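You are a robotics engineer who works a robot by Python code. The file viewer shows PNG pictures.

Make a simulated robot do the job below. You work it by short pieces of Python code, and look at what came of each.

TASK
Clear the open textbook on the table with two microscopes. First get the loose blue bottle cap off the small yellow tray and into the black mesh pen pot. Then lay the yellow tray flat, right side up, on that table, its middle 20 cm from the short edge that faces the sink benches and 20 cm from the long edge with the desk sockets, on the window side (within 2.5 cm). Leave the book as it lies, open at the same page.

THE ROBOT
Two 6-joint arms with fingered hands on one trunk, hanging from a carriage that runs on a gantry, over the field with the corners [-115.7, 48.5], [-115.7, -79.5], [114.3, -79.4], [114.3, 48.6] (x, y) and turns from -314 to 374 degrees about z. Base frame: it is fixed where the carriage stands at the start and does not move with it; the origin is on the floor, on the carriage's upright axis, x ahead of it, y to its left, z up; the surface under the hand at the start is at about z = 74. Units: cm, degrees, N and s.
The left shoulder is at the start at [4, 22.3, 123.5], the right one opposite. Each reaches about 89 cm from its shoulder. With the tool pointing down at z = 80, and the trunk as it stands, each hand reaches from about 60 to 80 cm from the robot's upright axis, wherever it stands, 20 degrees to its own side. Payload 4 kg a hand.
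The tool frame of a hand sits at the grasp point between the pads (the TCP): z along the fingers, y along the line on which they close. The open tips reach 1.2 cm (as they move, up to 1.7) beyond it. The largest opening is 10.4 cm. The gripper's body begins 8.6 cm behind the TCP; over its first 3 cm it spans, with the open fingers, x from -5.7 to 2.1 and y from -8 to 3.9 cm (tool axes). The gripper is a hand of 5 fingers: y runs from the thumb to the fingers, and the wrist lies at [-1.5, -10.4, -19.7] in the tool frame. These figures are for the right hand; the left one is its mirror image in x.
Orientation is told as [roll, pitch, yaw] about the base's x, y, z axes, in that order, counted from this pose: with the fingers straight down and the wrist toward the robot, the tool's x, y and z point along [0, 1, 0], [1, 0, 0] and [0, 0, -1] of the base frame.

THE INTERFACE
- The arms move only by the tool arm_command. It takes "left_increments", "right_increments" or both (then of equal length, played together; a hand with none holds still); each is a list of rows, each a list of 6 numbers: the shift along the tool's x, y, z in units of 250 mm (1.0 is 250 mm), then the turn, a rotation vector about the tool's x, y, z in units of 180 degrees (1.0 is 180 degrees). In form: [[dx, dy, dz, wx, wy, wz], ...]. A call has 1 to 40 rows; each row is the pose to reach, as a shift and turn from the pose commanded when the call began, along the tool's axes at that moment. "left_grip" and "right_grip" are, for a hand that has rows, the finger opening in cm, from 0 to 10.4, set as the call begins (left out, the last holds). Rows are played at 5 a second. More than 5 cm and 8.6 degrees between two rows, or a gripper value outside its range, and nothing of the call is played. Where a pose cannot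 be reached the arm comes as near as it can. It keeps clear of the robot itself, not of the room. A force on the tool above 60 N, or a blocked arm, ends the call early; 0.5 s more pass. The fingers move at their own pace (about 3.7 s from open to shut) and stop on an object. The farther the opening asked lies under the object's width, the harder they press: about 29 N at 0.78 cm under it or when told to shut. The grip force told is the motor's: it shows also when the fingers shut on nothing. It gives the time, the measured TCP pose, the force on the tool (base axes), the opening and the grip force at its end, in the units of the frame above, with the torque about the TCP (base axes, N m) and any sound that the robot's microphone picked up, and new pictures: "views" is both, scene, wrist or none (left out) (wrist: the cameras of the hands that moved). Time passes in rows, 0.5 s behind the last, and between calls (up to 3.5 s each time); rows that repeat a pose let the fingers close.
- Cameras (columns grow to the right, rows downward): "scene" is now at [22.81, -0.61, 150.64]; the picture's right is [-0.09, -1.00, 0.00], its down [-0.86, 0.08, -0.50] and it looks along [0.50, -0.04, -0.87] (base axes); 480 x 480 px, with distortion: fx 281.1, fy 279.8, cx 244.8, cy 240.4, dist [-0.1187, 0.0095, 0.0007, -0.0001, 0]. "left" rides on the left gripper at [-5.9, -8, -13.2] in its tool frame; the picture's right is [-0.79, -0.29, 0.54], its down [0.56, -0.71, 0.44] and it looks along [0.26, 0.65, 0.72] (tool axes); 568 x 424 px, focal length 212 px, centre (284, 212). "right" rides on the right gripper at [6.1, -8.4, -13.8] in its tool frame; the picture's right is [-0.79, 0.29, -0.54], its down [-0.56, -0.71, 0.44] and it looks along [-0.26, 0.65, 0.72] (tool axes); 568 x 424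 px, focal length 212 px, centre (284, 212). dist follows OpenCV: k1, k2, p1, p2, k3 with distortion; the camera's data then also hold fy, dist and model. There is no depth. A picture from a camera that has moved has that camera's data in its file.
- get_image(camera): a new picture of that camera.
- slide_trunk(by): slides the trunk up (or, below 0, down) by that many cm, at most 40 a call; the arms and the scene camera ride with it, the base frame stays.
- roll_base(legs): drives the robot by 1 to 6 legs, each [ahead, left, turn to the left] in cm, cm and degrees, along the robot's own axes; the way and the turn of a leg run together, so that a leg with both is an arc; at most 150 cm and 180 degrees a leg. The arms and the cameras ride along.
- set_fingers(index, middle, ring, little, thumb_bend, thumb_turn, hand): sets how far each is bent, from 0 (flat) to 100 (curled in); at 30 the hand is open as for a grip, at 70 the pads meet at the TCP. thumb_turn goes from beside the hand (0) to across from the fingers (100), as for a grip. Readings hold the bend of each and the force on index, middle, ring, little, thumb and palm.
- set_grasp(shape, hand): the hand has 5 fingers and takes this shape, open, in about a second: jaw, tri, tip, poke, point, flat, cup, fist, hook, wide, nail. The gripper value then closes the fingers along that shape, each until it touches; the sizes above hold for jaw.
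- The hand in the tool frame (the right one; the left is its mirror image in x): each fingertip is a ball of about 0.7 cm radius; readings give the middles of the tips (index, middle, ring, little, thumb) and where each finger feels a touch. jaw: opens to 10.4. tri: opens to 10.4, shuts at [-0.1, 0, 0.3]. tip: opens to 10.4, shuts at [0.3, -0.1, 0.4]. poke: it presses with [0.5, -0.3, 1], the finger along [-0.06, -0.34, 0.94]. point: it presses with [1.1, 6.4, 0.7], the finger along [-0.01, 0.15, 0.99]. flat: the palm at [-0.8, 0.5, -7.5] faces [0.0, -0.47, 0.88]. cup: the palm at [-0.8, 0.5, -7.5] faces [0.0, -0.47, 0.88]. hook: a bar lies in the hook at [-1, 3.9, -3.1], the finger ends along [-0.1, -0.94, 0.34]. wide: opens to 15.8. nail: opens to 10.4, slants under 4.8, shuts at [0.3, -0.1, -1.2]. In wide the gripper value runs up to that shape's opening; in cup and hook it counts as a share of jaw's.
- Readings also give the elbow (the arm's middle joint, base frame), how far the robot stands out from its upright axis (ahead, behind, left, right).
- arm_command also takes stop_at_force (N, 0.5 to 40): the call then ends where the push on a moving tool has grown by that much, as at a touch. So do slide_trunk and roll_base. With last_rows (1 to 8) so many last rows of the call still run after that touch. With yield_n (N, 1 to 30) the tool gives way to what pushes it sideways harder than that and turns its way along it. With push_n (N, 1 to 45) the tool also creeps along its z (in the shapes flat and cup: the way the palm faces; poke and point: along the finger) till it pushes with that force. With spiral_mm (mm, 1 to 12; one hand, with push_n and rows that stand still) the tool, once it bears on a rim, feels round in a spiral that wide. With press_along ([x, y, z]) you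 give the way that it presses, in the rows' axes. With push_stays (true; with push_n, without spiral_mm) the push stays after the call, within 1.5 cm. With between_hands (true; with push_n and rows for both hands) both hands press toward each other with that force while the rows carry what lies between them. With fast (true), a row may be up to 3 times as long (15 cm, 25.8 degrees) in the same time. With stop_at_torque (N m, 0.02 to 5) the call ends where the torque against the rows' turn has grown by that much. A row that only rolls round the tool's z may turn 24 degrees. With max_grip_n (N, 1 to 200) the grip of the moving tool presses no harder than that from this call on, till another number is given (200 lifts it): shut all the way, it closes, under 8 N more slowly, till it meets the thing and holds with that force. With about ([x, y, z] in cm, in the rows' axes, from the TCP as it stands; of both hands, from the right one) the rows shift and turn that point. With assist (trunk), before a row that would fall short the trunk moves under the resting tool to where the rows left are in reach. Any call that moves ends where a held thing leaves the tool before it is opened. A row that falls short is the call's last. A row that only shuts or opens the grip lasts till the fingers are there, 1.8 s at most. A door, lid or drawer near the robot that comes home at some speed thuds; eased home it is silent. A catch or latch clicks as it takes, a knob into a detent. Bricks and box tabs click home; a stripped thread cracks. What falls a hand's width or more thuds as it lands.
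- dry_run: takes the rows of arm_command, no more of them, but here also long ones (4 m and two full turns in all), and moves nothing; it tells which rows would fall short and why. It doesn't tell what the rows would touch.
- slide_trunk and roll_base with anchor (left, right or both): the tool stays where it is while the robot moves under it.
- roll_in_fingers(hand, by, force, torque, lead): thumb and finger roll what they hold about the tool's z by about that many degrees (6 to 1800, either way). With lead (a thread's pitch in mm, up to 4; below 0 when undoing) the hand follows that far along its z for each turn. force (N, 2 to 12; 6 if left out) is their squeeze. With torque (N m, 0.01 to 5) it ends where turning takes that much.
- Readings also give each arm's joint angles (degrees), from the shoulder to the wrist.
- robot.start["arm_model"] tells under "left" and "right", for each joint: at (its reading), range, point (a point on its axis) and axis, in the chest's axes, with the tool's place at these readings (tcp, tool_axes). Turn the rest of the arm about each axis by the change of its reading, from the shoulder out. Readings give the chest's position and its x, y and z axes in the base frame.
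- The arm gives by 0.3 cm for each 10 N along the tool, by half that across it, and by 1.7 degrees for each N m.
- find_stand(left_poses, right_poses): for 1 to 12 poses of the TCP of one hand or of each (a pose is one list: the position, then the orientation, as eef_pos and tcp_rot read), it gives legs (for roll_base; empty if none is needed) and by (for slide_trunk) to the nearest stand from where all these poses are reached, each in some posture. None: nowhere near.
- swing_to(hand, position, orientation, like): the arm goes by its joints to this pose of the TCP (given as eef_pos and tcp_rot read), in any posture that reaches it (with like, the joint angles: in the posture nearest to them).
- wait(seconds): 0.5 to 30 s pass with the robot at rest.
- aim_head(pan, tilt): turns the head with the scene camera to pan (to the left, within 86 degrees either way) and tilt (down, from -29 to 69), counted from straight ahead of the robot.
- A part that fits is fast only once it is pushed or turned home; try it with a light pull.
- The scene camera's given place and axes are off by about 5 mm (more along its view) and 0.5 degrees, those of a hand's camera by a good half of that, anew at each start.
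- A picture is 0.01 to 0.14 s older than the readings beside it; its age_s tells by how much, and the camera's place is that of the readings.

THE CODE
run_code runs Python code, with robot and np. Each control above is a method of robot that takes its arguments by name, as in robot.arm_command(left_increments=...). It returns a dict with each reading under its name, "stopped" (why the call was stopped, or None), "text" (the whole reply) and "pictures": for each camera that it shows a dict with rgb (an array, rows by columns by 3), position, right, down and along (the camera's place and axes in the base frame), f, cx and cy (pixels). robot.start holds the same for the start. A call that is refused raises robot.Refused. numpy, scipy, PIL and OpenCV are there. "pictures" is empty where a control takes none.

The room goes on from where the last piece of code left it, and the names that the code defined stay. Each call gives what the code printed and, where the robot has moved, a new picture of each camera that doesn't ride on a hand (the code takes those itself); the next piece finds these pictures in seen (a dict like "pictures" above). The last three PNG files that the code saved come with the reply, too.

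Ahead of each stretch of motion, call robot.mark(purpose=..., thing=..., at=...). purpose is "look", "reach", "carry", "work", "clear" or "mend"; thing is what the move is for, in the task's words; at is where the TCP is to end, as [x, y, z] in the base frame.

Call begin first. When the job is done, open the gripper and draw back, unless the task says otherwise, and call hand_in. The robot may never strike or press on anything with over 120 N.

Request:
begin()

```text
The code runs in /workdir/runs/start0.
time: 0.0
left_eef_pos: [42.86, 35.19, 113.24]
left_tcp_rot: [0.0, 0.0, 0.0]
left_force: [-0.2, -0.8, 0.2]
left_wrist_torque: [-0.01, -0.02, 0.02]
left_width: 10.36
left_finger_force: 0.1
left_shape: jaw
left_bend: [30.0, 30.0, 30.0, 30.0, 30.0, 98.0]
left_finger forces: [0.0, 0.0, 0.0, 0.1, 0.0, 0.1]
left_fingertips: [[-1.1, 5.79, 0.37], [1.07, 5.85, 0.36], [3.06, 5.88, 0.01], [5.48, 5.54, -1.82], [0.01, -5.88, 0.11]]
left_joint angles: [32.5, 52.4, 0.0, 140.8, 60.6, -114.9, 42.6]
left_elbow: [18.05, 49.61, 107.07]
right_eef_pos: [59.21, -42.38, 111.77]
right_tcp_rot: [0.1, -0.1, -0.1]
right_force: [0.0, -0.1, 0.2]
right_wrist_torque: [0.03, 0.03, 0.0]
right_width: 10.36
right_finger_force: 0.0
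right_shape: jaw
right_bend: [30.0, 30.0, 30.0, 30.0, 30.0, 98.0]
right_finger forces: [0.0, 0.0, 0.0, 0.0, 0.2, 0.0]
right_fingertips: [[1.16, 5.77, 0.25], [-1.02, 5.99, 0.42], [-3.13, 5.87, 0.01], [-5.51, 5.48, -1.76], [0.01, -5.91, 0.26]]
right_joint angles: [50.8, 27.5, 0.0, 97.5, 28.6, -110.5, 3.7]
right_elbow: [29.3, -37.9, 106.26]
trunk travel left (down, up): [-40.8, 39.2]
robot x, y, heading: [0.04, -0.13, -0.2]
stands out: [66.8, 9.4, 57.7, 48.7]
chest position: [-0.03, -0.01, 123.5]
chest axes: [[1.0, 0.0, 0.0], [0.0, 1.0, 0.0], [0.0, 0.0, 1.0]]
head pan, tilt: [-5.1, 60.1]
at 0 s; pictures: scene
```

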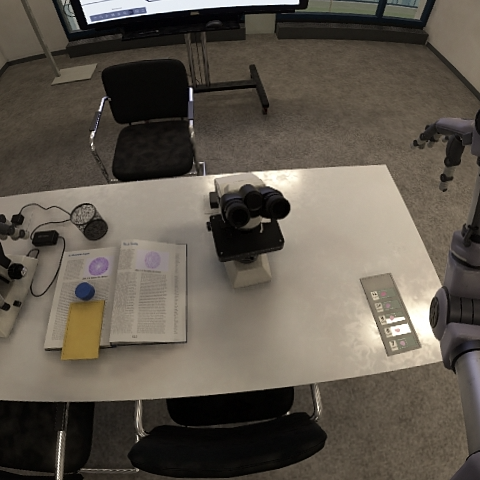

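```python
from PIL import Image
import cv2
print(robot.start.keys())
P={}
for c in ['scene','left','right']:
    r=robot.get_image(c)
    print(r.keys() if c=='scene' else '')
    p=r['pictures'][c]
    P[c]=p
    print({k:v for k,v in p.items() if k!='rgb'})
    Image.fromarray(p['rgb']).resize((p['rgb'].shape[1]*2,p['rgb'].shape[0]*2),Image.LANCZOS).save(c+'.png')
print(robot.start['arm_model'])
```

```text
dict_keys(['stopped', 'text', 'time', 'left_eef_pos', 'left_tcp_rot', 'left_force', 'left_wrist_torque', 'left_width', 'left_finger_force', 'left_shape', 'left_bend', 'left_finger forces', 'left_fingertips', 'left_joint angles', 'left_elbow', 'right_eef_pos', 'right_tcp_rot', 'right_force', 'right_wrist_torque', 'right_width', 'right_finger_force', 'right_shape', 'right_bend', 'right_finger forces', 'right_fingertips', 'right_joint angles', 'right_elbow', 'trunk travel left (down, up)', 'robot x, y, heading', 'stands out', 'chest position', 'chest axes', 'head pan, tilt', 'pictures', 'arm_model'])
Traceback (most recent call last):
  File "code1", line 7, in <module>
    r=robot.get_image(c)
TypeError: Robot.__getattr__.<locals>.call() takes 0 positional arguments but 1 was given
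at 0 s; pictures: none, as the robot has not moved
```

```python
P={}
for c in ['scene','left','right']:
    r=robot.get_image(camera=c)
    print(r.keys() if c=='scene' else '')
    p=r['pictures'][c]
    P[c]=p
    print({k:v for k,v in p.items() if k!='rgb'})
    Image.fromarray(p['rgb']).resize((p['rgb'].shape[1]*2,p['rgb'].shape[0]*2),Image.LANCZOS).save(c+'.png')
print(robot.start['arm_model'])
```

```text
dict_keys(['stopped', 'text', 'taken', 'pictures'])
{'position': array([ 22.81,  -0.61, 150.64]), 'right': array([-0.0882, -0.9961,  0.    ]), 'down': array([-0.8634,  0.0765, -0.4988]), 'along': array([ 0.4968, -0.044 , -0.8667]), 'f': 281.1, 'cx': 244.8, 'cy': 240.4, 'fy': 279.8, 'dist': array([-1.187e-01,  9.500e-03,  7.000e-04, -1.000e-04,  0.000e+00]), 'model': 'radial', 'age_s': 0.051}

{'position': array([ 34.94,  29.36, 126.71]), 'right': array([-0.2892, -0.788 , -0.5435]), 'down': array([-0.7067,  0.5588, -0.434 ]), 'along': array([ 0.6457,  0.2585, -0.7185]), 'f': 212.1, 'cx': 284.0, 'cy': 212.0, 'age_s': 0.04}

{'position': array([ 50.81, -36.4 , 125.37]), 'right': array([ 0.2889, -0.7882,  0.5434]), 'down': array([-0.706 , -0.5587, -0.4352]), 'along': array([ 0.6466, -0.2579, -0.7179]), 'f': 212.1, 'cx': 284.0, 'cy': 212.0, 'age_s': 0.045}
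{'left': {'at': [32.51, 52.44, 0.0, 140.79, 60.63, -114.92, 42.63], 'range': [[-66.0, 170.0], [-23.0, 147.0], [0.0, 0.0], [2.0, 144.0], [-164.0, 164.0], [-115.0, 115.0], [-172.0, 172.0]], 'point': [[4.0, 15.24, 0.0], [4.0, 22.3, 0.0], [7.38, 30.48, -5.31], [17.83, 49.58, -16.06], [23.19, 45.02, -8.49], [32.44, 36.73, 9.56], [35.75, 36.73, 5.17]], 'axis': [[0.0, -1.0, 0.0], [0.8433, 0.0, 0.5374], [0.0, 0.0, 0.0], [0.426, -0.6096, -0.6685], [-0.2793, 0.6142, -0.7381], [-0.5409, -0.7357, -0.4076], [-0.6018, 0.0, 0.7986]], 'slides': [False, False, False, False, False, False, False], 'tcp': [42.88, 35.23, -10.16], 'tool_axes': [[0.0001, 1.0, 0.0], [1.0, -0.0001, 0.0], [0.0, 0.0, -1.0]]}, 'right': {'at': [50.83, 27.5, 0.0, 97.52, 28.57, -110.48, 3.68], 'range': [[-66.0, 170.0], [-23.0, 147.0], [0.0, 0.0], [2.0, 144.0], [-164.0, 164.0], [-115.0, 115.0], [-172.0, 172.0]], 'point': [[4.0, -15.23, 0.0], [4.0, -22.3, 0.0], [11.1, -27.07, -5.78], [29.58, -38.19, -16.93], [37.19, -38.98, -9.98], [48.77, -43.95, 7.94], [52.08, -43.95, 3.55]], 'axis': [[0.0, -1.0, 0.0], [-0.6316, 0.0, -0.7753], [0.0, 0.0, 0.0], [-0.358, -0.887, 0.2916], [0.5362, 0.0604, 0.8419], [0.0512, -0.9979, 0.039], [0.6017, -0.0004, -0.7987]], 'slides': [False, False, False, False, False, False, False], 'tcp': [59.21, -42.46, -11.78], 'tool_axes': [[0.0001, 1.0, -0.0004], [1.0, -0.0001, -0.0002], [-0.0002, -0.0004, -1.0]]}}
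at 0 s; pictures: scene.png, left.png, right.png
```

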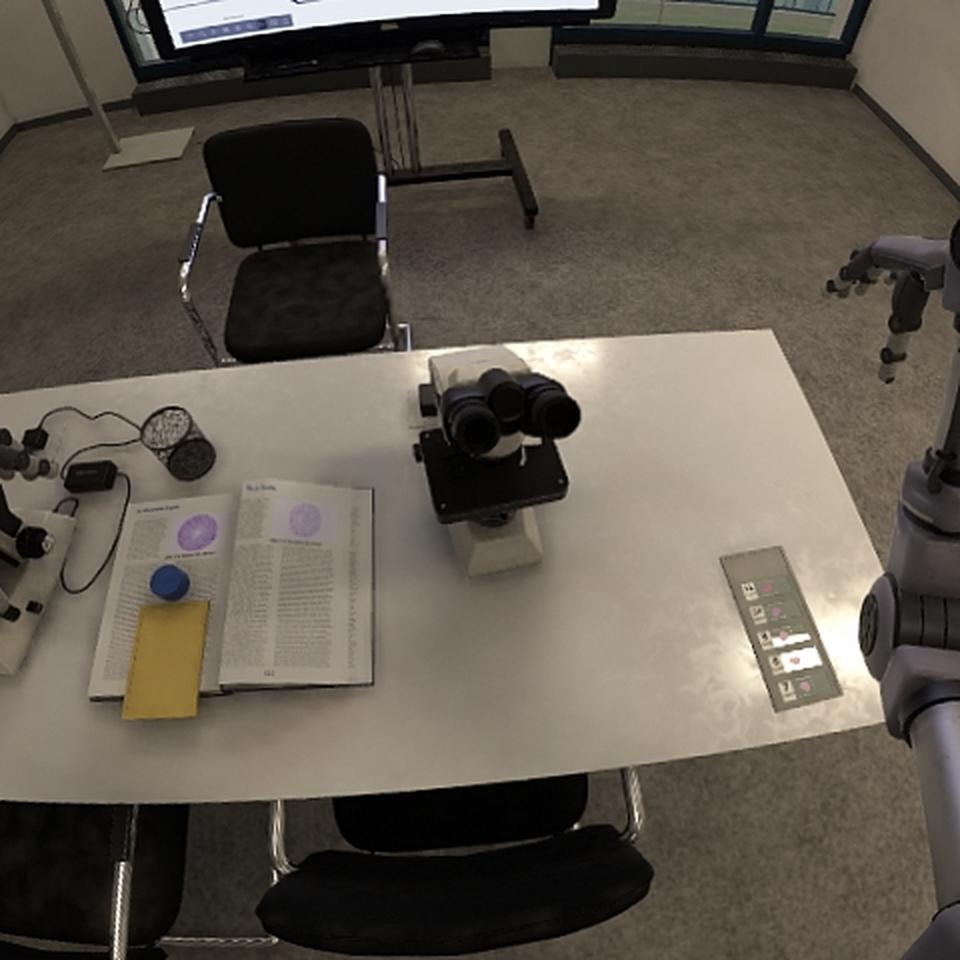

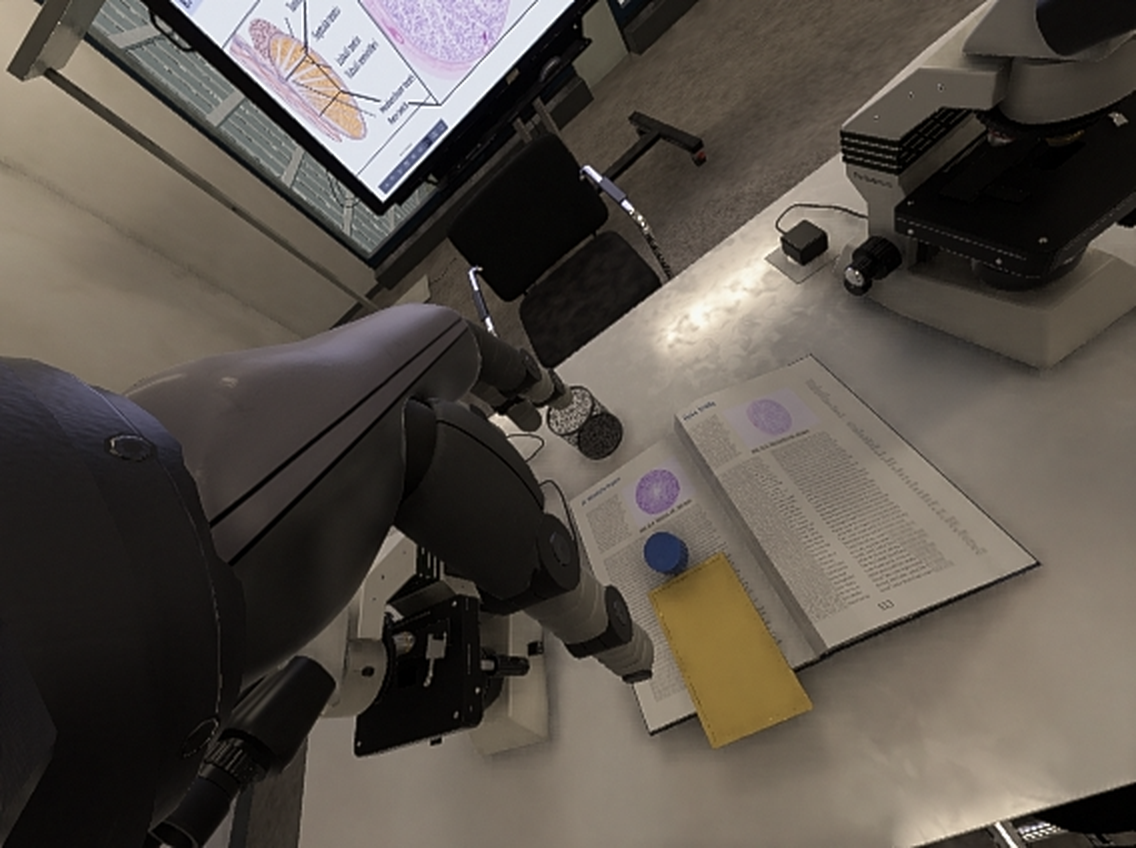

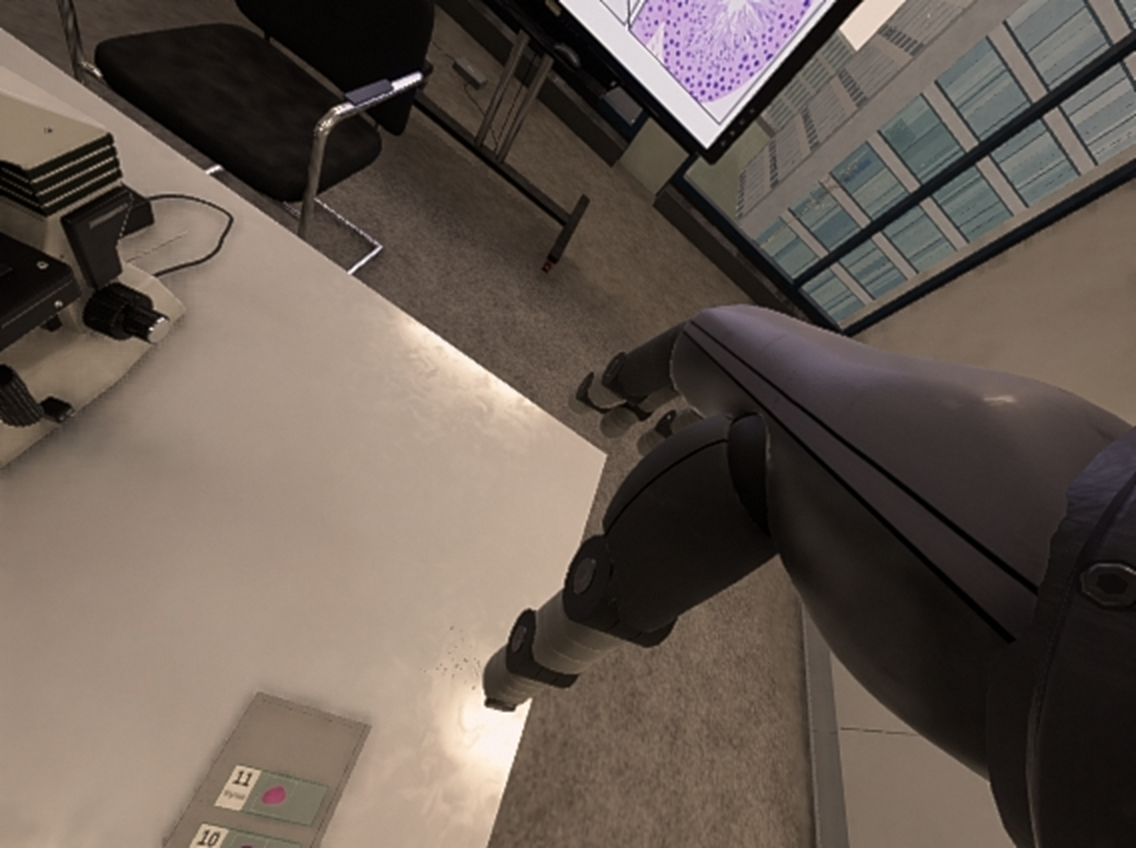

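```python
def crop(p,box,s,name):
    im=Image.fromarray(p['rgb']).crop(box)
    im=im.resize((im.width*s,im.height*s),Image.BICUBIC); im.save(name)
crop(P['scene'],(30,190,160,380),6,'a.png')
crop(P['left'],(260,180,430,390),5,'b.png')
def ray(p,u,v):
    if 'dist' in p:
        K=np.array([[p['f'],0,p['cx']],[0,p.get('fy',p['f']),p['cy']],[0,0,1]])
        x,y=cv2.undistortPointsIter(np.array([[[u,v]]],float),K,np.array(p['dist']),None,None,(3,100,1e-9))[0,0]
    else:
        x=(u-p['cx'])/p['f']; y=(v-p['cy'])/p['f']
    d=p['right']*x+p['down']*y+p['along']
    return np.array(p['position']),d/np.linalg.norm(d)
def onz(p,u,v,z):
    o,d=ray(p,u,v); return o+d*(z-o[2])/d[2]
def tri(*obs):
    A=np.zeros((3,3));b=np.zeros(3);R=[]
    for p,u,v in obs:
        o,d=ray(p,u,v);M=np.eye(3)-np.outer(d,d);A+=M;b+=M@o;R.append((o,M))
    X=np.linalg.solve(A,b)
    return X.round(2),[round(np.linalg.norm(M@(X-o)),2) for o,M in R]
def proj(p,X):
    d=np.array(X,float)-p['position'];x=d@p['right']/(d@p['along']);y=d@p['down']/(d@p['along'])
    if 'dist' in p:
        k1,k2,p1,p2,k3=p['dist'];r2=x*x+y*y;k=1+k1*r2+k2*r2*r2+k3*r2**3
        x,y=x*k+2*p1*x*y+p2*(r2+2*x*x),y*k+p1*(r2+2*y*y)+2*p2*x*y
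    return np.array([p['cx']+p['f']*x,p['cy']+p.get('fy',p['f'])*y]).T
S,L,R=P['scene'],P['left'],P['right']
print('cap',tri((S,85,290),(L,332,276)))
print('tray',tri((S,61,359),(L,357,373)),tri((S,98.5,358),(L,406,354)),tri((S,104.5,300),(L,361,276.5)),tri((S,70,303),(L,324,296)))
print('book',tri((S,187,342),(L,520,282)),tri((S,45,350),(L,325,368)))
print('corner',tri((S,386,164.5),(R,303,227.5)))
```

```text
cap (array([52.53, 41.64, 78.72]), [np.float64(0.49), np.float64(0.49)])
tray (array([34.62, 46.7 , 75.77]), [np.float64(0.81), np.float64(0.81)]) (array([34.59, 36.62, 75.01]), [np.float64(0.64), np.float64(0.64)]) (array([49.8 , 36.13, 77.21]), [np.float64(0.51), np.float64(0.51)]) (array([49.2 , 45.4 , 78.74]), [np.float64(0.75), np.float64(0.75)])
book (array([37.76, 13.58, 72.87]), [np.float64(0.52), np.float64(0.52)]) (array([37.59, 54.22, 72.57]), [np.float64(0.75), np.float64(0.75)])
corner (array([ 98.84, -64.93,  71.22]), [np.float64(0.05), np.float64(0.05)])
at 0 s; pictures: a.png, b.png
```

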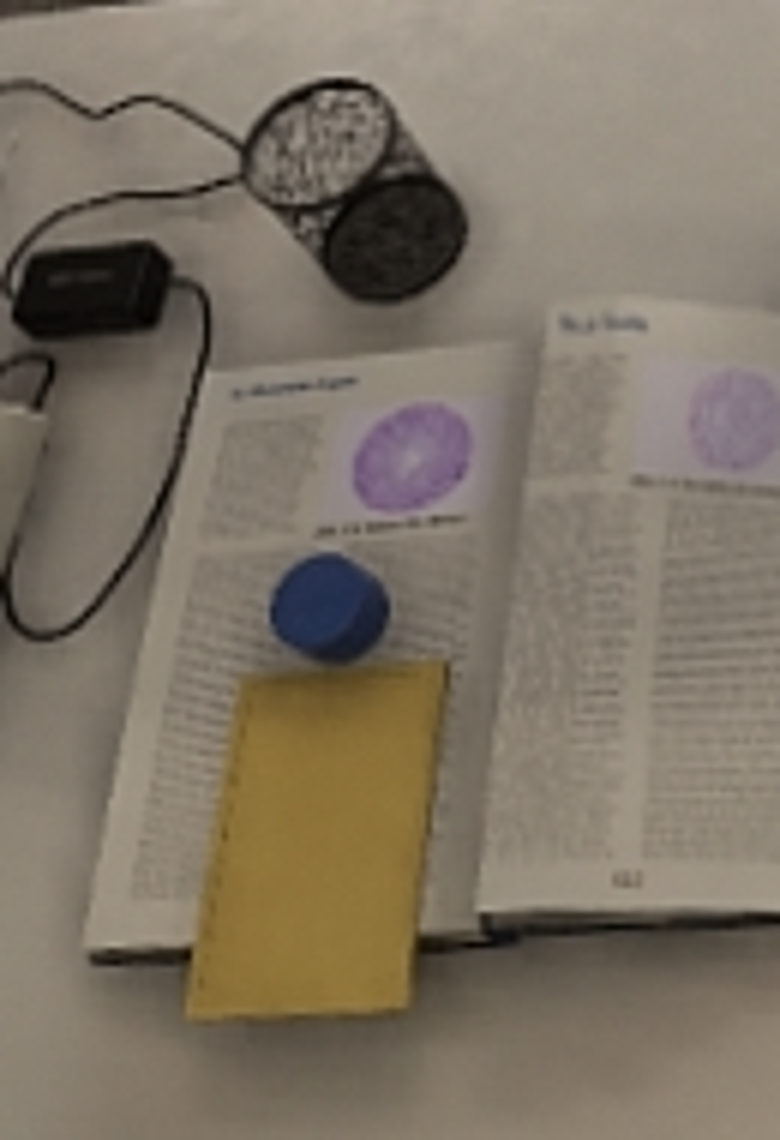

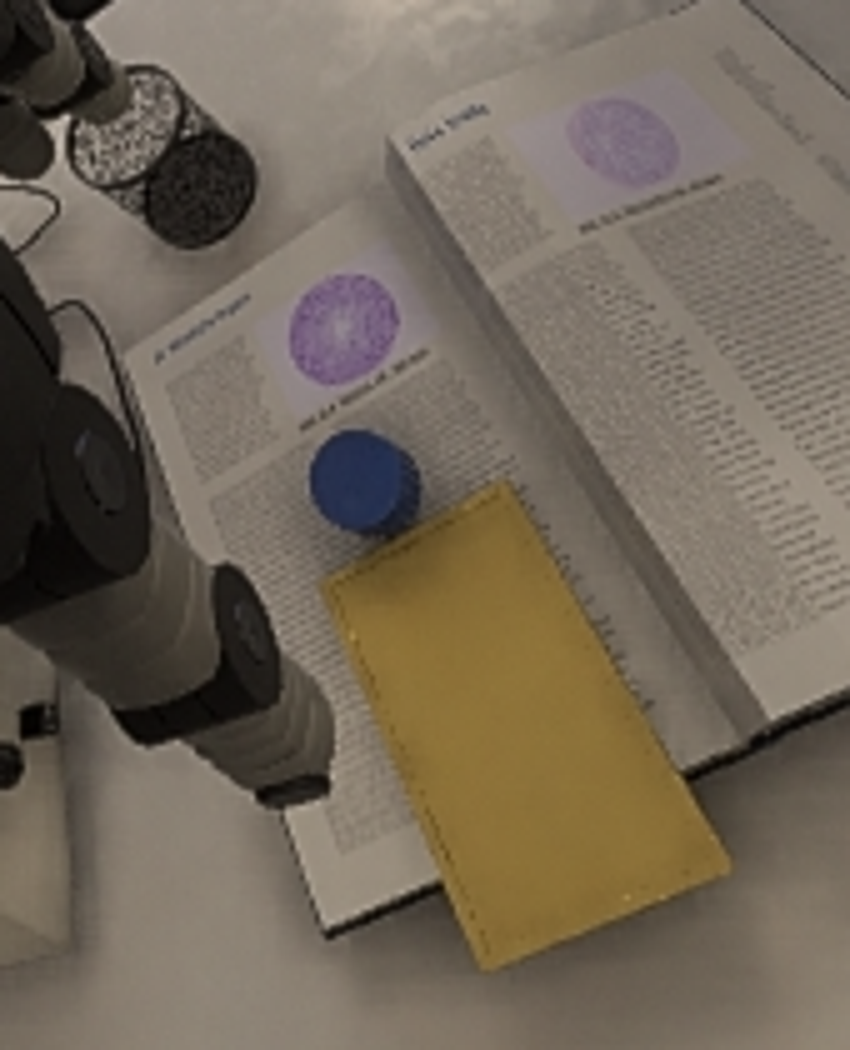

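```python
robot.mark(purpose="look",thing="sink benches and the table's short edge",at=[59.2,-42.4,111.8])
r=robot.aim_head(pan=-70,tilt=40)
S2=r['pictures']['scene']
crop(S2,(0,0,480,480),2,'a.png')
```

```text
at 2 s; pictures: scene, a.png
```

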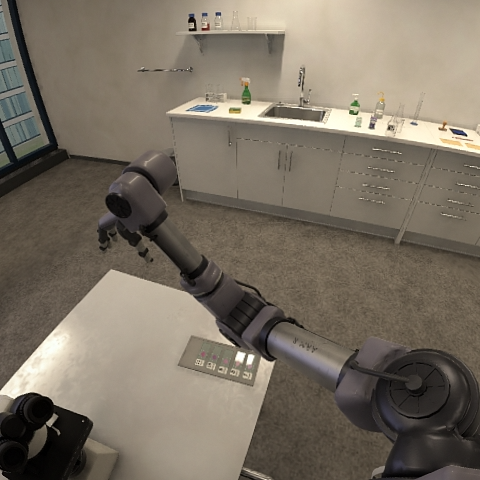

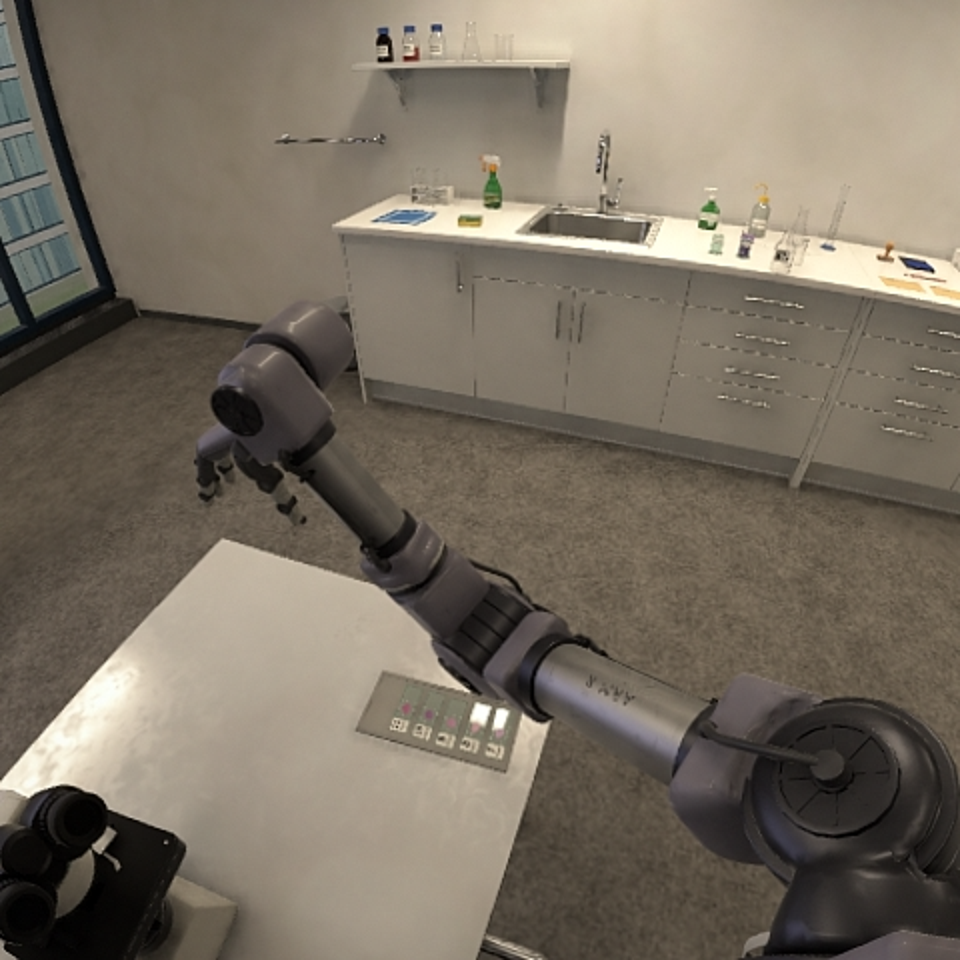

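```python
for z in (73,74,75):
    print(z,'corner',onz(S,386,164.5,z).round(1),onz(R,303,227.5,z).round(1),onz(S2,111.5,269.5,z).round(1))
    print(' far edge',onz(S,0,197,z).round(1),onz(S,200,176,z).round(1),onz(R,0,13,z).round(1),onz(L,400,89,z).round(1), onz(S2,0,390,z).round(1))
    print(' short edge',onz(S,440,283,z).round(1),onz(R,245,423,z).round(1),onz(S2,185,291,z).round(1))
    print(' near edge',onz(S,0,400,z).round(1),onz(S,440,362,z).round(1),onz(S2,239,479,z).round(1),onz(L,567,390,z).round(1))
robot.mark(purpose="look",thing="blue bottle cap, yellow tray and pen pot",at=[42.9,35.2,113.2])
r=robot.aim_head(pan=35,tilt=60)
S3=r['pictures']['scene']
print({k:v for k,v in S3.items() if k!='rgb'})
crop(S3,(0,0,480,480),2,'a.png')
```

```text
73 corner [ 97.2 -63.5  73. ] [ 97.2 -64.   73. ] [ 96.4 -62.7  73. ]
 far edge [95.9 90.5 73. ] [96.4  9.6 73. ] [97.4 30.3 73. ] [98.  -5.5 73. ] [96.8 -7.7 73. ]
 short edge [ 46.6 -63.8  73. ] [ 46.3 -64.4  73. ] [ 62.5 -63.6  73. ]
 near edge [23.1 66.3 73. ] [ 24.1 -54.5  73. ] [ 23.5 -16.7  73. ] [25.  19.7 73. ]
74 corner [ 96.3 -62.7  74. ] [ 96.3 -63.5  74. ] [ 95.5 -62.1  74. ]
 far edge [94.9 89.3 74. ] [95.5  9.4 74. ] [96.5 29.1 74. ] [96.8 -4.9 74. ] [95.9 -7.8 74. ]
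 short edge [ 46.3 -63.   74. ] [ 46.3 -63.9  74. ] [ 62.  -62.9  74. ]
 near edge [23.1 65.4 74. ] [ 24.1 -53.8  74. ] [ 23.4 -16.6  74. ] [25.2 19.9 74. ]
75 corner [ 95.3 -61.9  75. ] [ 95.4 -62.9  75. ] [ 94.5 -61.4  75. ]
 far edge [94.  88.1 75. ] [94.5  9.3 75. ] [95.6 27.8 75. ] [95.7 -4.2 75. ] [94.9 -7.8 75. ]
 short edge [ 46.  -62.2  75. ] [ 46.4 -63.3  75. ] [ 61.4 -62.2  75. ]
 near edge [23.1 64.6 75. ] [ 24.  -53.1  75. ] [ 23.4 -16.5  75. ] [25.4 20.1 75. ]
{'position': array([ 21.6 ,   3.91, 150.64]), 'right': array([ 0.5732, -0.8194,  0.    ]), 'down': array([-0.7101, -0.4967, -0.499 ]), 'along': array([ 0.4089,  0.286 , -0.8666]), 'f': 281.1, 'cx': 244.8, 'cy': 240.4, 'fy': 279.8, 'dist': array([-1.187e-01,  9.500e-03,  7.000e-04, -1.000e-04,  0.000e+00]), 'model': 'radial', 'age_s': 0.026}
at 4 s; pictures: scene, a.png
```

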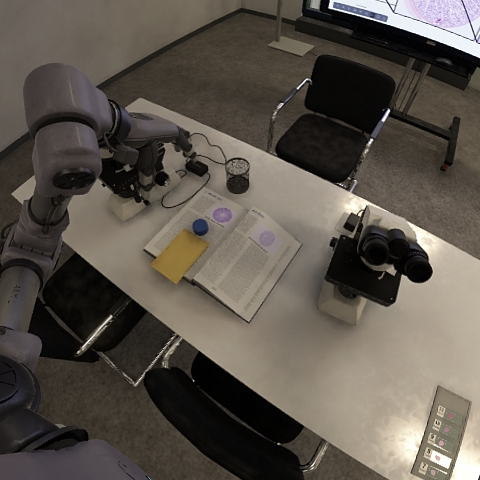

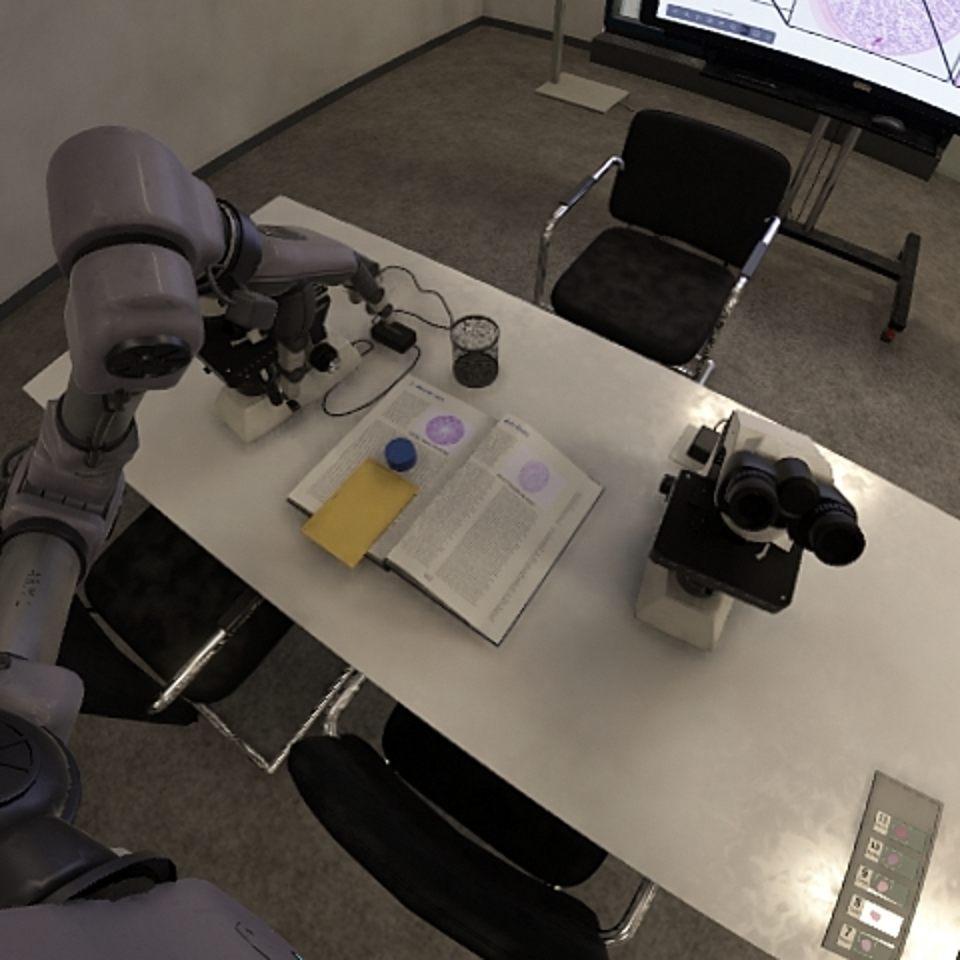

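```python
def avg(c,n=6):
    ps=[robot.get_image(camera=c)['pictures'][c] for i in range(n)]
    p=dict(ps[-1]); p['rgb']=np.mean([q['rgb'] for q in ps],0).round().astype(np.uint8); return p
S3=avg('scene',8); L=avg('left',8)
def crop(p,box,s,name,g=1.0):
    a=p['rgb']
    if g!=1: a=np.clip(255*(a/255.)**g,0,255).astype(np.uint8)
    im=Image.fromarray(a).crop(box)
    im=im.resize((im.width*s,im.height*s),Image.BICUBIC); im.save(name)
crop(S3,(135,195,235,295),10,'a.png',0.7)
crop(L,(300,250,430,380),8,'b.png',0.7)
crop(S3,(180,130,280,230),10,'c.png',0.7)
```

```text
at 4 s; pictures: a.png, b.png, c.png
```

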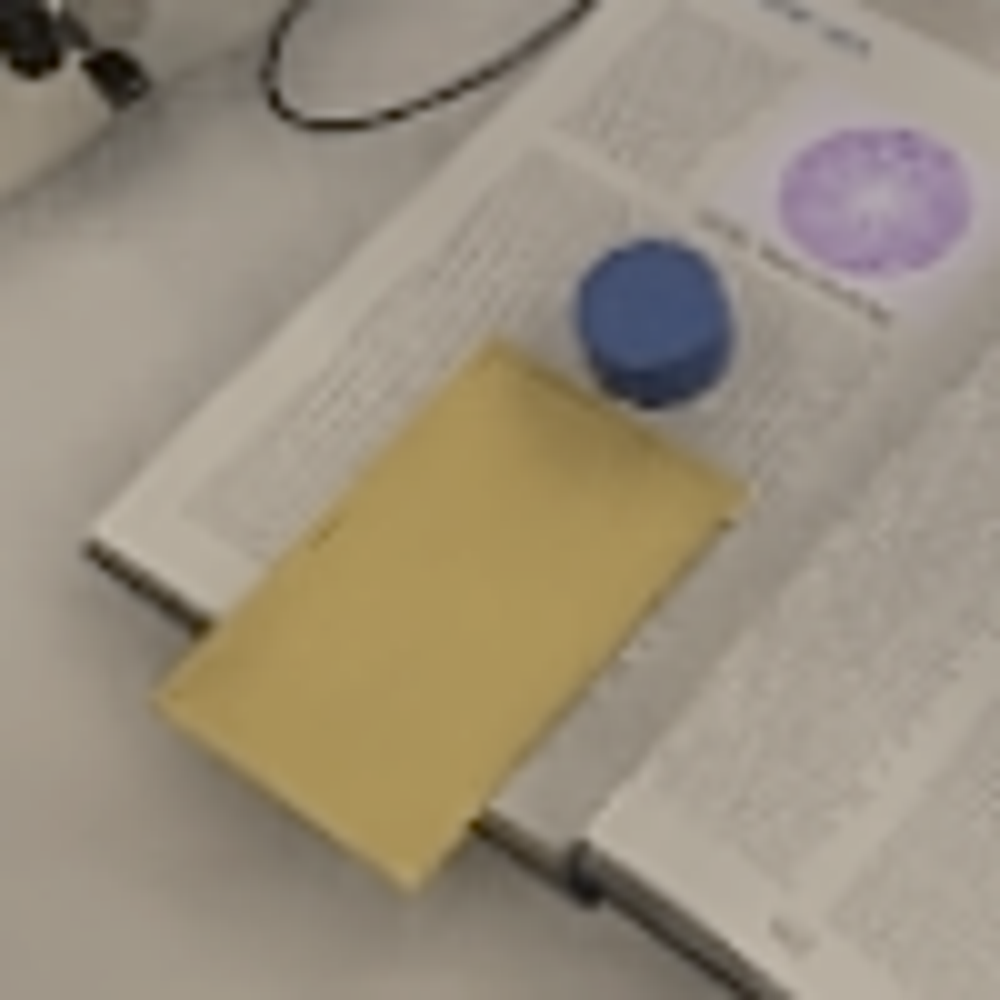

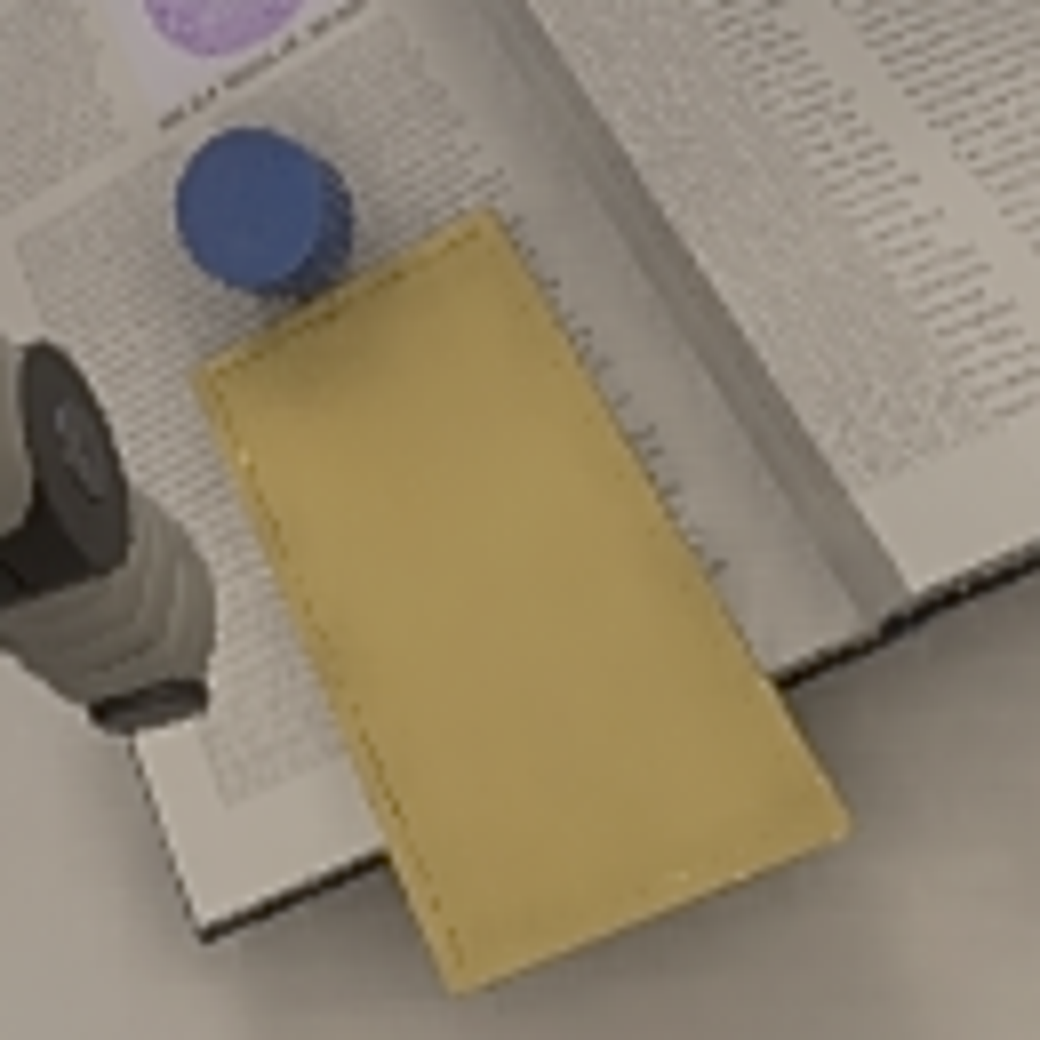

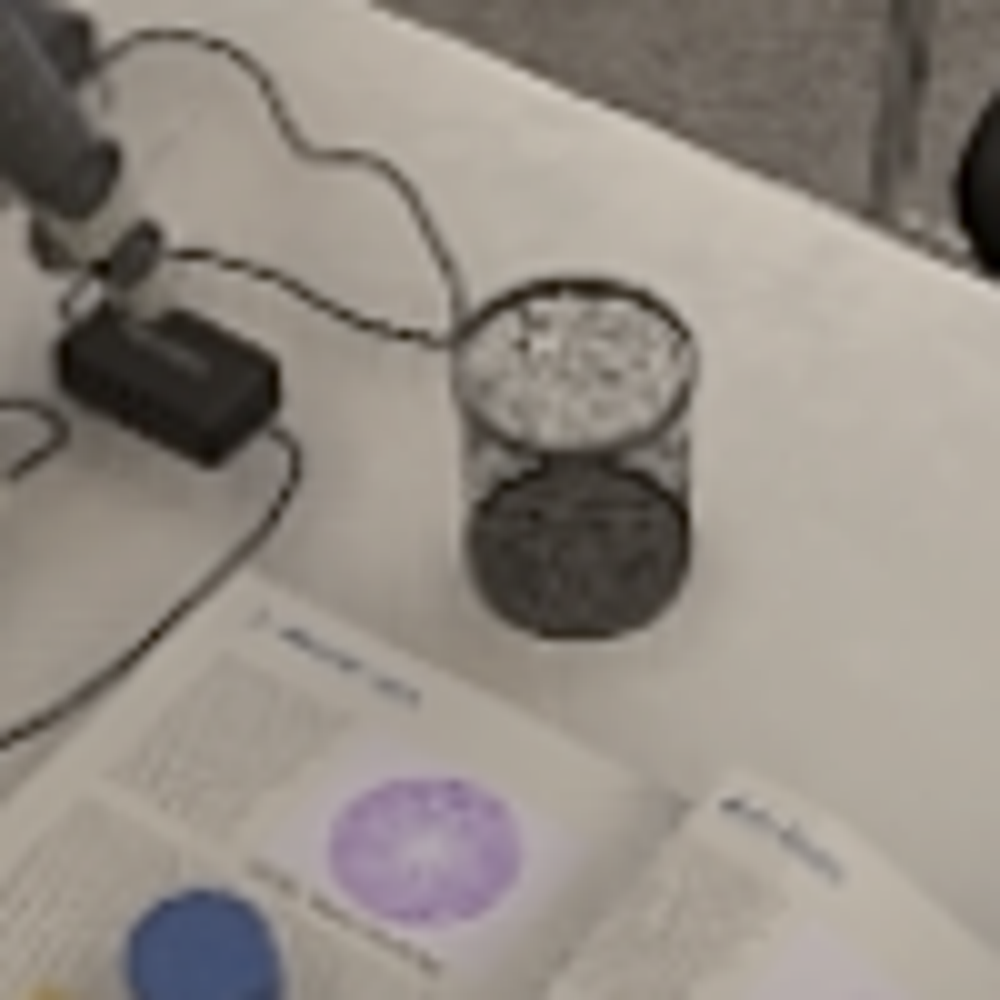

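```python
def s3(u,v,o=(135,195),s=10): return (S3,o[0]+u/s-0.5,o[1]+v/s-0.5)
def l1(u,v,o=(300,250),s=8): return (L,o[0]+u/s-0.5,o[1]+v/s-0.5)
print('cap top',tri(s3(650,305),l1(248,208)))
print('tray NL',tri(s3(148,703),l1(455,997)))
print('tray NR',tri(s3(415,895),l1(853,828)))
print('tray FR',tri(s3(755,492),l1(487,205)))
print('tray FL',tri(s3(490,338),l1(188,372)))
print('book NL cover',tri(s3(84,548),l1(205,942)))
print('book NL page',tri(s3(90,530),l1(203,925)))
print('book right page peak',tri(s3(585,838),l1(915,595)))
print('purple',tri(s3(875,200),l1(345,328,(260,180),5)))
print('purple R',tri((S3,267,238),l1(623,140,(260,180),5)))
print('pot bottom',tri(s3(580,548,(180,130)),l1(200,190,(260,180),5)))
print('pot top',tri(s3(575,367,(180,130)),l1(125,126,(260,180),5)))
print('book NR',tri((S3,249,322.5),(L,520,282)))
print('book FR',tri((S3,303,243.5),(L,405,176.5)))
print('pot bottom z74',onz(*s3(580,548,(180,130)),74.2),onz(*l1(200,190,(260,180),5),74.2))
for z in (77,78,79,80,82): print(z,onz(*s3(650,305),z).round(1),onz(*l1(248,208),z).round(1))
for z in (83,84,85): print(z,onz(*s3(575,367,(180,130)),z).round(1),onz(*l1(125,126,(260,180),5),z).round(1))
```

```text
cap top (array([52.39, 41.74, 79.5 ]), [np.float64(0.61), np.float64(0.61)])
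tray NL (array([34.64, 47.53, 74.12]), [np.float64(0.72), np.float64(0.72)])
tray NR (array([34.72, 36.65, 74.5 ]), [np.float64(0.67), np.float64(0.67)])
tray FR (array([50.17, 36.21, 76.72]), [np.float64(0.63), np.float64(0.63)])
tray FL (array([49.78, 46.26, 77.1 ]), [np.float64(0.81), np.float64(0.81)])
book NL cover (array([37.87, 54.8 , 71.32]), [np.float64(0.72), np.float64(0.72)])
book NL page (array([38.08, 53.77, 73.37]), [np.float64(0.76), np.float64(0.76)])
book right page peak (array([38.01, 32.24, 78.58]), [np.float64(0.58), np.float64(0.58)])
purple (array([59.58, 38.88, 78.93]), [np.float64(0.49), np.float64(0.49)])
purple R (array([61.  , 23.03, 77.77]), [np.float64(0.44), np.float64(0.44)])
pot bottom (array([73.2 , 42.96, 77.62]), [np.float64(0.34), np.float64(0.34)])
pot top (array([72.95, 42.81, 86.39]), [np.float64(0.22), np.float64(0.22)])
book NR (array([37.9 , 13.51, 72.66]), [np.float64(0.4), np.float64(0.4)])
book FR (array([67.77, 13.63, 73.79]), [np.float64(0.28), np.float64(0.28)])
pot bottom z74 [75.19411749 44.57464433 74.2       ] [76.31066409 44.05966491 74.2       ]
77 [52.8 43.1 77. ] [54.  42.4 77. ]
78 [52.4 42.5 78. ] [53.6 42.1 78. ]
79 [51.9 42.  79. ] [53.2 41.8 79. ]
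80 [51.5 41.5 80. ] [52.8 41.6 80. ]
82 [50.7 40.4 82. ] [52.1 41.1 82. ]
83 [75.4 44.7 83. ] [76.4 44.1 83. ]
84 [74.6 44.1 84. ] [75.5 43.7 84. ]
85 [73.8 43.5 85. ] [74.5 43.4 85. ]
at 4 s; pictures: none, as the robot has not moved
```

```python
from scipy.spatial.transform import Rotation as Ro, Slerp
from scipy.optimize import least_squares
print('eyeL',tri((S,236,214),(S3,375,254),(S2,12,455)))
print('eyeR',tri((S,277,207),(S3,419,270),(S2,40,410)))
print('stage NL',tri((S,219,259),(S3,325,277),(L,527,128)))
print('stage NR',tri((S,284,245),(S3,394,304),(S2,93,421)))
print('base R',onz(S,234,288,74),onz(S,272,281,74))
print('left mic base',onz(S3,124,222,74),onz(S3,107,206,74),onz(L,273,370,74),onz(L,240,377,74))
print('left mic knob',tri((S3,166,182),(S,24,271)),'stage',tri((S3,125,198),(L,238,362)))
R0=np.array([[0,1,0],[1,0,0],[0,0,-1.]]).T
def Rm(rpy): return Ro.from_euler('xyz',rpy,degrees=True).as_matrix()@R0
AM=robot.start['arm_model']
def fk(q,side='left'):
    m=AM[side];Rr=np.eye(3);t=np.zeros(3);pts=[]
    for i in range(7):
        a=np.array(m['axis'][i]);p=np.array(m['point'][i])
        pts.append(Rr@p+t)
        if np.linalg.norm(a)<.5: continue
        Q=Ro.from_rotvec(a/np.linalg.norm(a)*np.radians(q[i]-m['at'][i])).as_matrix()
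        t=Rr@(p-Q@p)+t;Rr=Rr@Q
    return Rr@np.array(m['tcp'])+t,Rr@np.array(m['tool_axes']).T,np.array(pts)
def ik(pos,rpy,q0,chest=(0,0,123.5),side='left'):
    idx=[0,1,3,4,5,6];rg=np.array(AM[side]['range'])[idx];T=Rm(rpy)
    def full(x): q=np.zeros(7);q[idx]=x;return q
    def f(x):
        p,Rr,_=fk(full(x),side)
        return np.r_[p+chest-np.array(pos),30*Ro.from_matrix(Rr@T.T).as_rotvec()]
    s=least_squares(f,np.clip(np.array(q0)[idx],rg[:,0]+.01,rg[:,1]-.01),bounds=(rg[:,0],rg[:,1]))
    q=full(s.x);pts=fk(q,side)[2]+chest
    return q,np.linalg.norm(s.fun),pts[3],pts[5]
np.set_printoptions(precision=2,suppress=True,linewidth=160)
q=robot.start['left_joint angles']
for pos,rpy in [((46,38,105),(0,0,30)),((50,41,95),(0,0,70)),((53,42.5,86),(0,0,90)),((53,42.5,78),(0,0,90)),((60,43,90),(0,0,90)),((75.5,44,86),(0,0,90)),((42,41,88),(0,0,90)),((42,41,75),(0,0,90)),((42,41,95),(0,0,90)),((42,41,120),(0,0,90))]:
    q,e,el,w=ik(pos,rpy,q);print(pos,rpy,q,round(e,2),el,w)
```

```text
eyeL (array([ 51.15,  -1.8 , 110.25]), [np.float64(0.32), np.float64(0.25), np.float64(0.08)])
eyeR (array([ 51.51,  -8.95, 111.19]), [np.float64(0.19), np.float64(0.2), np.float64(0.29)])
stage NL (array([52.75,  2.88, 90.76]), [np.float64(0.15), np.float64(0.27), np.float64(0.41)])
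stage NR (array([ 53.9 , -12.79,  92.54]), [np.float64(0.16), np.float64(0.55), np.float64(0.67)])
base R [ 5.12198773e+01 -9.80859641e-03  7.40000000e+01] [ 52.39001041 -11.18292726  74.        ]
left mic base [40.43045163 66.47463752 74.        ] [41.54607988 76.8129358  74.        ] [41.92179496 66.57433983 74.        ] [43.65325026 77.2249662  74.        ]
left mic knob (array([60.15, 64.54, 76.85]), [np.float64(0.1), np.float64(0.1)]) stage (array([44.8 , 67.24, 83.21]), [np.float64(1.22), np.float64(1.22)])
(46, 38, 105) (0, 0, 30) [  19.27   35.5     0.    133.99   21.36 -115.     44.02] 2.9 [16.11 42.29 98.06] [ 34.7   36.79 123.35]
(50, 41, 95) (0, 0, 70) [  26.03    8.43    0.    103.99  -28.38 -111.95   52.2 ] 0.0 [21.66 27.35 94.24] [ 45.02  31.7  114.72]
(53, 42.5, 86) (0, 0, 90) [  28.      6.65    0.     81.1   -32.22 -104.56   77.37] 0.0 [22.72 26.29 94.74] [ 51.5   32.06 105.72]
(53, 42.5, 78) (0, 0, 90) [ 24.71   5.82   0.    71.32 -31.75 -93.76  84.83] 0.0 [21.06 25.79 93.67] [51.5  32.06 97.72]
(60, 43, 90) (0, 0, 90) [  42.52    6.06    0.     63.55  -33.13 -101.19   77.93] 0.0 [ 29.36  25.94 100.33] [ 58.5   32.56 109.72]
(75.5, 44, 86) (0, 0, 90) [ 69.88   4.94   0.     3.63 -37.72 -67.54  97.4 ] 6.18 [ 37.23  25.27 114.55] [ 66.57  32.85 106.75]
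(42, 41, 88) (0, 0, 90) [ 65.48   5.77   0.     2.   -34.7  -91.42  95.01] 20.4 [ 36.41  25.76 112.05] [ 64.53  33.99 101.  ]
(42, 41, 75) (0, 0, 90) [ 50.82   3.86   0.     2.   -38.81 -75.12 107.68] 15.57 [ 32.53  24.62 104.16] [57.37 31.56 86.46]
(42, 41, 95) (0, 0, 90) [  16.3     3.65    0.    111.87  -43.2  -115.     64.26] 3.95 [16.55 24.49 91.39] [ 39.97  28.24 111.73]
(42, 41, 120) (0, 0, 90) [  47.01   -8.51    0.    113.41  -78.88 -115.     26.89] 11.93 [ 30.96  17.21 102.51] [ 38.62  20.64 132.42]
at 4 s; pictures: none, as the robot has not moved
```

```python
print('chair back left end',tri((S,128,456),(S3,144,378)))
for z in (80,85,90): print(z,onz(S,128,456,z),onz(S3,144,378,z),onz(S,327,436,z),onz(S,230,476,z),onz(S,230,425,z))
for chest in [(0,0,123.5),(11,10,123.5),(12,14,123.5)]:
    print(chest)
    for pos,rpy in [((53,44,103),(0,0,50)),((53,43,95),(0,0,80)),((53,42.5,88),(0,0,90)),((53,42.5,78),(0,0,90)),((58,43,90),(0,0,90)),((75.5,44,86),(0,0,90)),((75.5,44,86),(0,0,70)),((44,41,90),(0,0,90)),((42,41,86),(0,0,90)),((42,41,75),(0,0,90))]:
        q,e,el,w=ik(pos,rpy,[20,10,0,100,-30,-100,70],chest);print(pos,rpy,q,round(e,2),el,w)
```

```text
chair back left end (array([12.47, 22.79, 87.92]), [np.float64(0.48), np.float64(0.48)])
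80 [11.71 25.74 80.  ] [10.77 25.16 80.  ] [ 12.44 -17.71  80.  ] [ 6.86  3.9  80.  ] [16.95  3.16 80.  ]
85 [12.5  23.87 85.  ] [11.53 23.66 85.  ] [ 13.17 -16.5   85.  ] [ 7.99  3.58 85.  ] [17.37  2.89 85.  ]
90 [13.28 22.01 90.  ] [12.3  22.15 90.  ] [ 13.9  -15.29  90.  ] [ 9.12  3.26 90.  ] [17.78  2.63 90.  ]
(0, 0, 123.5)
(53, 44, 103) (0, 0, 50) [  35.05   18.59    0.    106.17   -9.95 -114.1    36.53] 0.0 [25.21 33.27 98.54] [ 45.14  36.97 122.72]
(53, 43, 95) (0, 0, 80) [  32.4     9.25    0.     92.    -30.18 -111.59   61.08] 0.0 [24.76 27.83 96.45] [ 49.71  32.98 114.72]
(53, 42.5, 88) (0, 0, 90) [  29.27    6.85    0.     82.89  -32.54 -107.03   75.51] 0.0 [23.35 26.41 95.18] [ 51.5   32.06 107.72]
(53, 42.5, 78) (0, 0, 90) [ 24.71   5.82   0.    71.32 -31.75 -93.76  84.83] 0.0 [21.06 25.79 93.67] [51.5  32.06 97.72]
(58, 43, 90) (0, 0, 90) [  38.91    6.49    0.     70.07  -32.9  -103.77   76.46] 0.0 [27.84 26.19 98.8 ] [ 56.5   32.56 109.72]
(75.5, 44, 86) (0, 0, 90) [ 69.88   4.94   0.     3.63 -37.72 -67.54  97.4 ] 6.18 [ 37.23  25.27 114.55] [ 66.57  32.85 106.75]
(75.5, 44, 86) (0, 0, 70) [ 69.27   6.11   0.     3.86 -36.62 -57.38  80.07] 3.67 [ 37.07  25.96 114.22] [ 66.17  34.23 106.19]
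(44, 41, 90) (0, 0, 90) [  16.69    6.33    0.    105.42  -35.62 -115.     70.46] 0.88 [16.73 26.1  91.61] [ 42.41  30.18 109.04]
(42, 41, 86) (0, 0, 90) [  10.86    6.97    0.    106.7   -33.03 -112.88   74.3 ] 0.0 [13.41 26.48 90.52] [ 40.5   30.56 105.72]
(42, 41, 75) (0, 0, 90) [  5.     5.26   0.    93.05 -31.99 -96.58  85.37] 0.0 [10.   25.45 89.63] [40.5  30.56 94.72]
(11, 10, 123.5)
(53, 44, 103) (0, 0, 50) [  23.7    -8.68    0.    128.88  -44.39 -115.     18.51] 2.75 [31.45 27.11 93.57] [ 44.83  34.61 120.78]
(53, 43, 95) (0, 0, 80) [  18.4    -9.96    0.    115.83  -53.32 -115.     50.28] 0.41 [28.57 26.35 92.3 ] [ 49.58  32.67 114.44]
(53, 42.5, 88) (0, 0, 90) [  13.19  -10.02    0.    107.4   -51.63 -111.81   68.18] 0.0 [25.69 26.32 91.2 ] [ 51.5   32.06 107.72]
(53, 42.5, 78) (0, 0, 90) [  6.17  -8.83   0.    96.79 -46.61 -99.62  81.33] 0.0 [21.67 27.02 90.02] [51.5  32.06 97.72]
(58, 43, 90) (0, 0, 90) [  22.03   -7.76    0.     98.68  -49.26 -113.24   69.43] 0.0 [30.6  27.66 93.03] [ 56.5   32.56 109.72]
(75.5, 44, 86) (0, 0, 90) [ 49.28  -3.64   0.    43.59 -39.43 -93.92  90.35] 0.0 [ 43.    30.12 103.39] [ 74.    33.56 105.72]
(75.5, 44, 86) (0, 0, 70) [ 41.59  -2.96   0.    58.38 -37.11 -87.21  69.31] 0.0 [40.08 30.52 99.81] [ 70.52  34.7  105.72]
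(44, 41, 90) (0, 0, 90) [   2.33  -18.21    0.    124.97  -61.35 -110.68   58.39] 0.0 [19.36 21.55 90.96] [ 42.5   30.56 109.72]
(42, 41, 86) (0, 0, 90) [  -5.62  -18.83    0.    124.64  -58.63 -104.64   64.26] 0.0 [14.83 21.2  90.79] [ 40.5   30.56 105.72]
(42, 41, 75) (0, 0, 90) [-13.1  -14.6    0.   110.27 -51.16 -92.2   82.05] 0.0 [10.41 23.63 90.38] [40.5  30.56 94.72]
(12, 14, 123.5)
(53, 44, 103) (0, 0, 50) [  25.29  -17.45    0.    129.76  -52.75 -115.     13.22] 1.07 [32.76 25.98 95.11] [ 44.92  35.97 122.03]
(53, 43, 95) (0, 0, 80) [  17.26  -19.26    0.    116.36  -62.07 -111.63   48.38] 0.0 [28.53 24.95 93.38] [ 49.71  32.98 114.72]
(53, 42.5, 88) (0, 0, 90) [  11.38  -18.57    0.    107.87  -59.88 -108.6    67.5 ] 0.0 [25.41 25.34 92.12] [ 51.5   32.06 107.72]
(53, 42.5, 78) (0, 0, 90) [  4.41 -15.91   0.    97.26 -53.57 -97.87  81.5 ] 0.0 [21.57 26.87 90.74] [51.5  32.06 97.72]
(58, 43, 90) (0, 0, 90) [  20.48  -15.1     0.     99.54  -56.61 -111.67   69.05] 0.0 [30.46 27.34 93.44] [ 56.5   32.56 109.72]
(75.5, 44, 86) (0, 0, 90) [ 46.93  -7.73   0.    47.51 -42.42 -96.88  91.36] 0.0 [ 42.98  31.67 102.43] [ 74.    33.56 105.72]
(75.5, 44, 86) (0, 0, 70) [ 39.62  -7.47   0.    61.34 -41.13 -89.32  70.31] 0.0 [40.09 31.83 99.15] [ 70.52  34.7  105.72]
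(44, 41, 90) (0, 0, 90) [   2.18  -23.      0.    124.57  -64.56 -109.8    57.63] 2.23 [20.23 22.86 91.96] [ 43.5   33.02 109.93]
(42, 41, 86) (0, 0, 90) [  -5.82  -23.      0.    124.18  -60.98 -103.98   63.6 ] 2.42 [15.8  22.86 91.68] [ 41.54  33.22 105.79]
(42, 41, 75) (0, 0, 90) [-15.28 -23.     0.   109.76 -58.71 -87.92  82.11] 0.21 [10.58 22.86 92.14] [40.58 30.78 94.68]
at 4 s; pictures: none, as the robot has not moved
```

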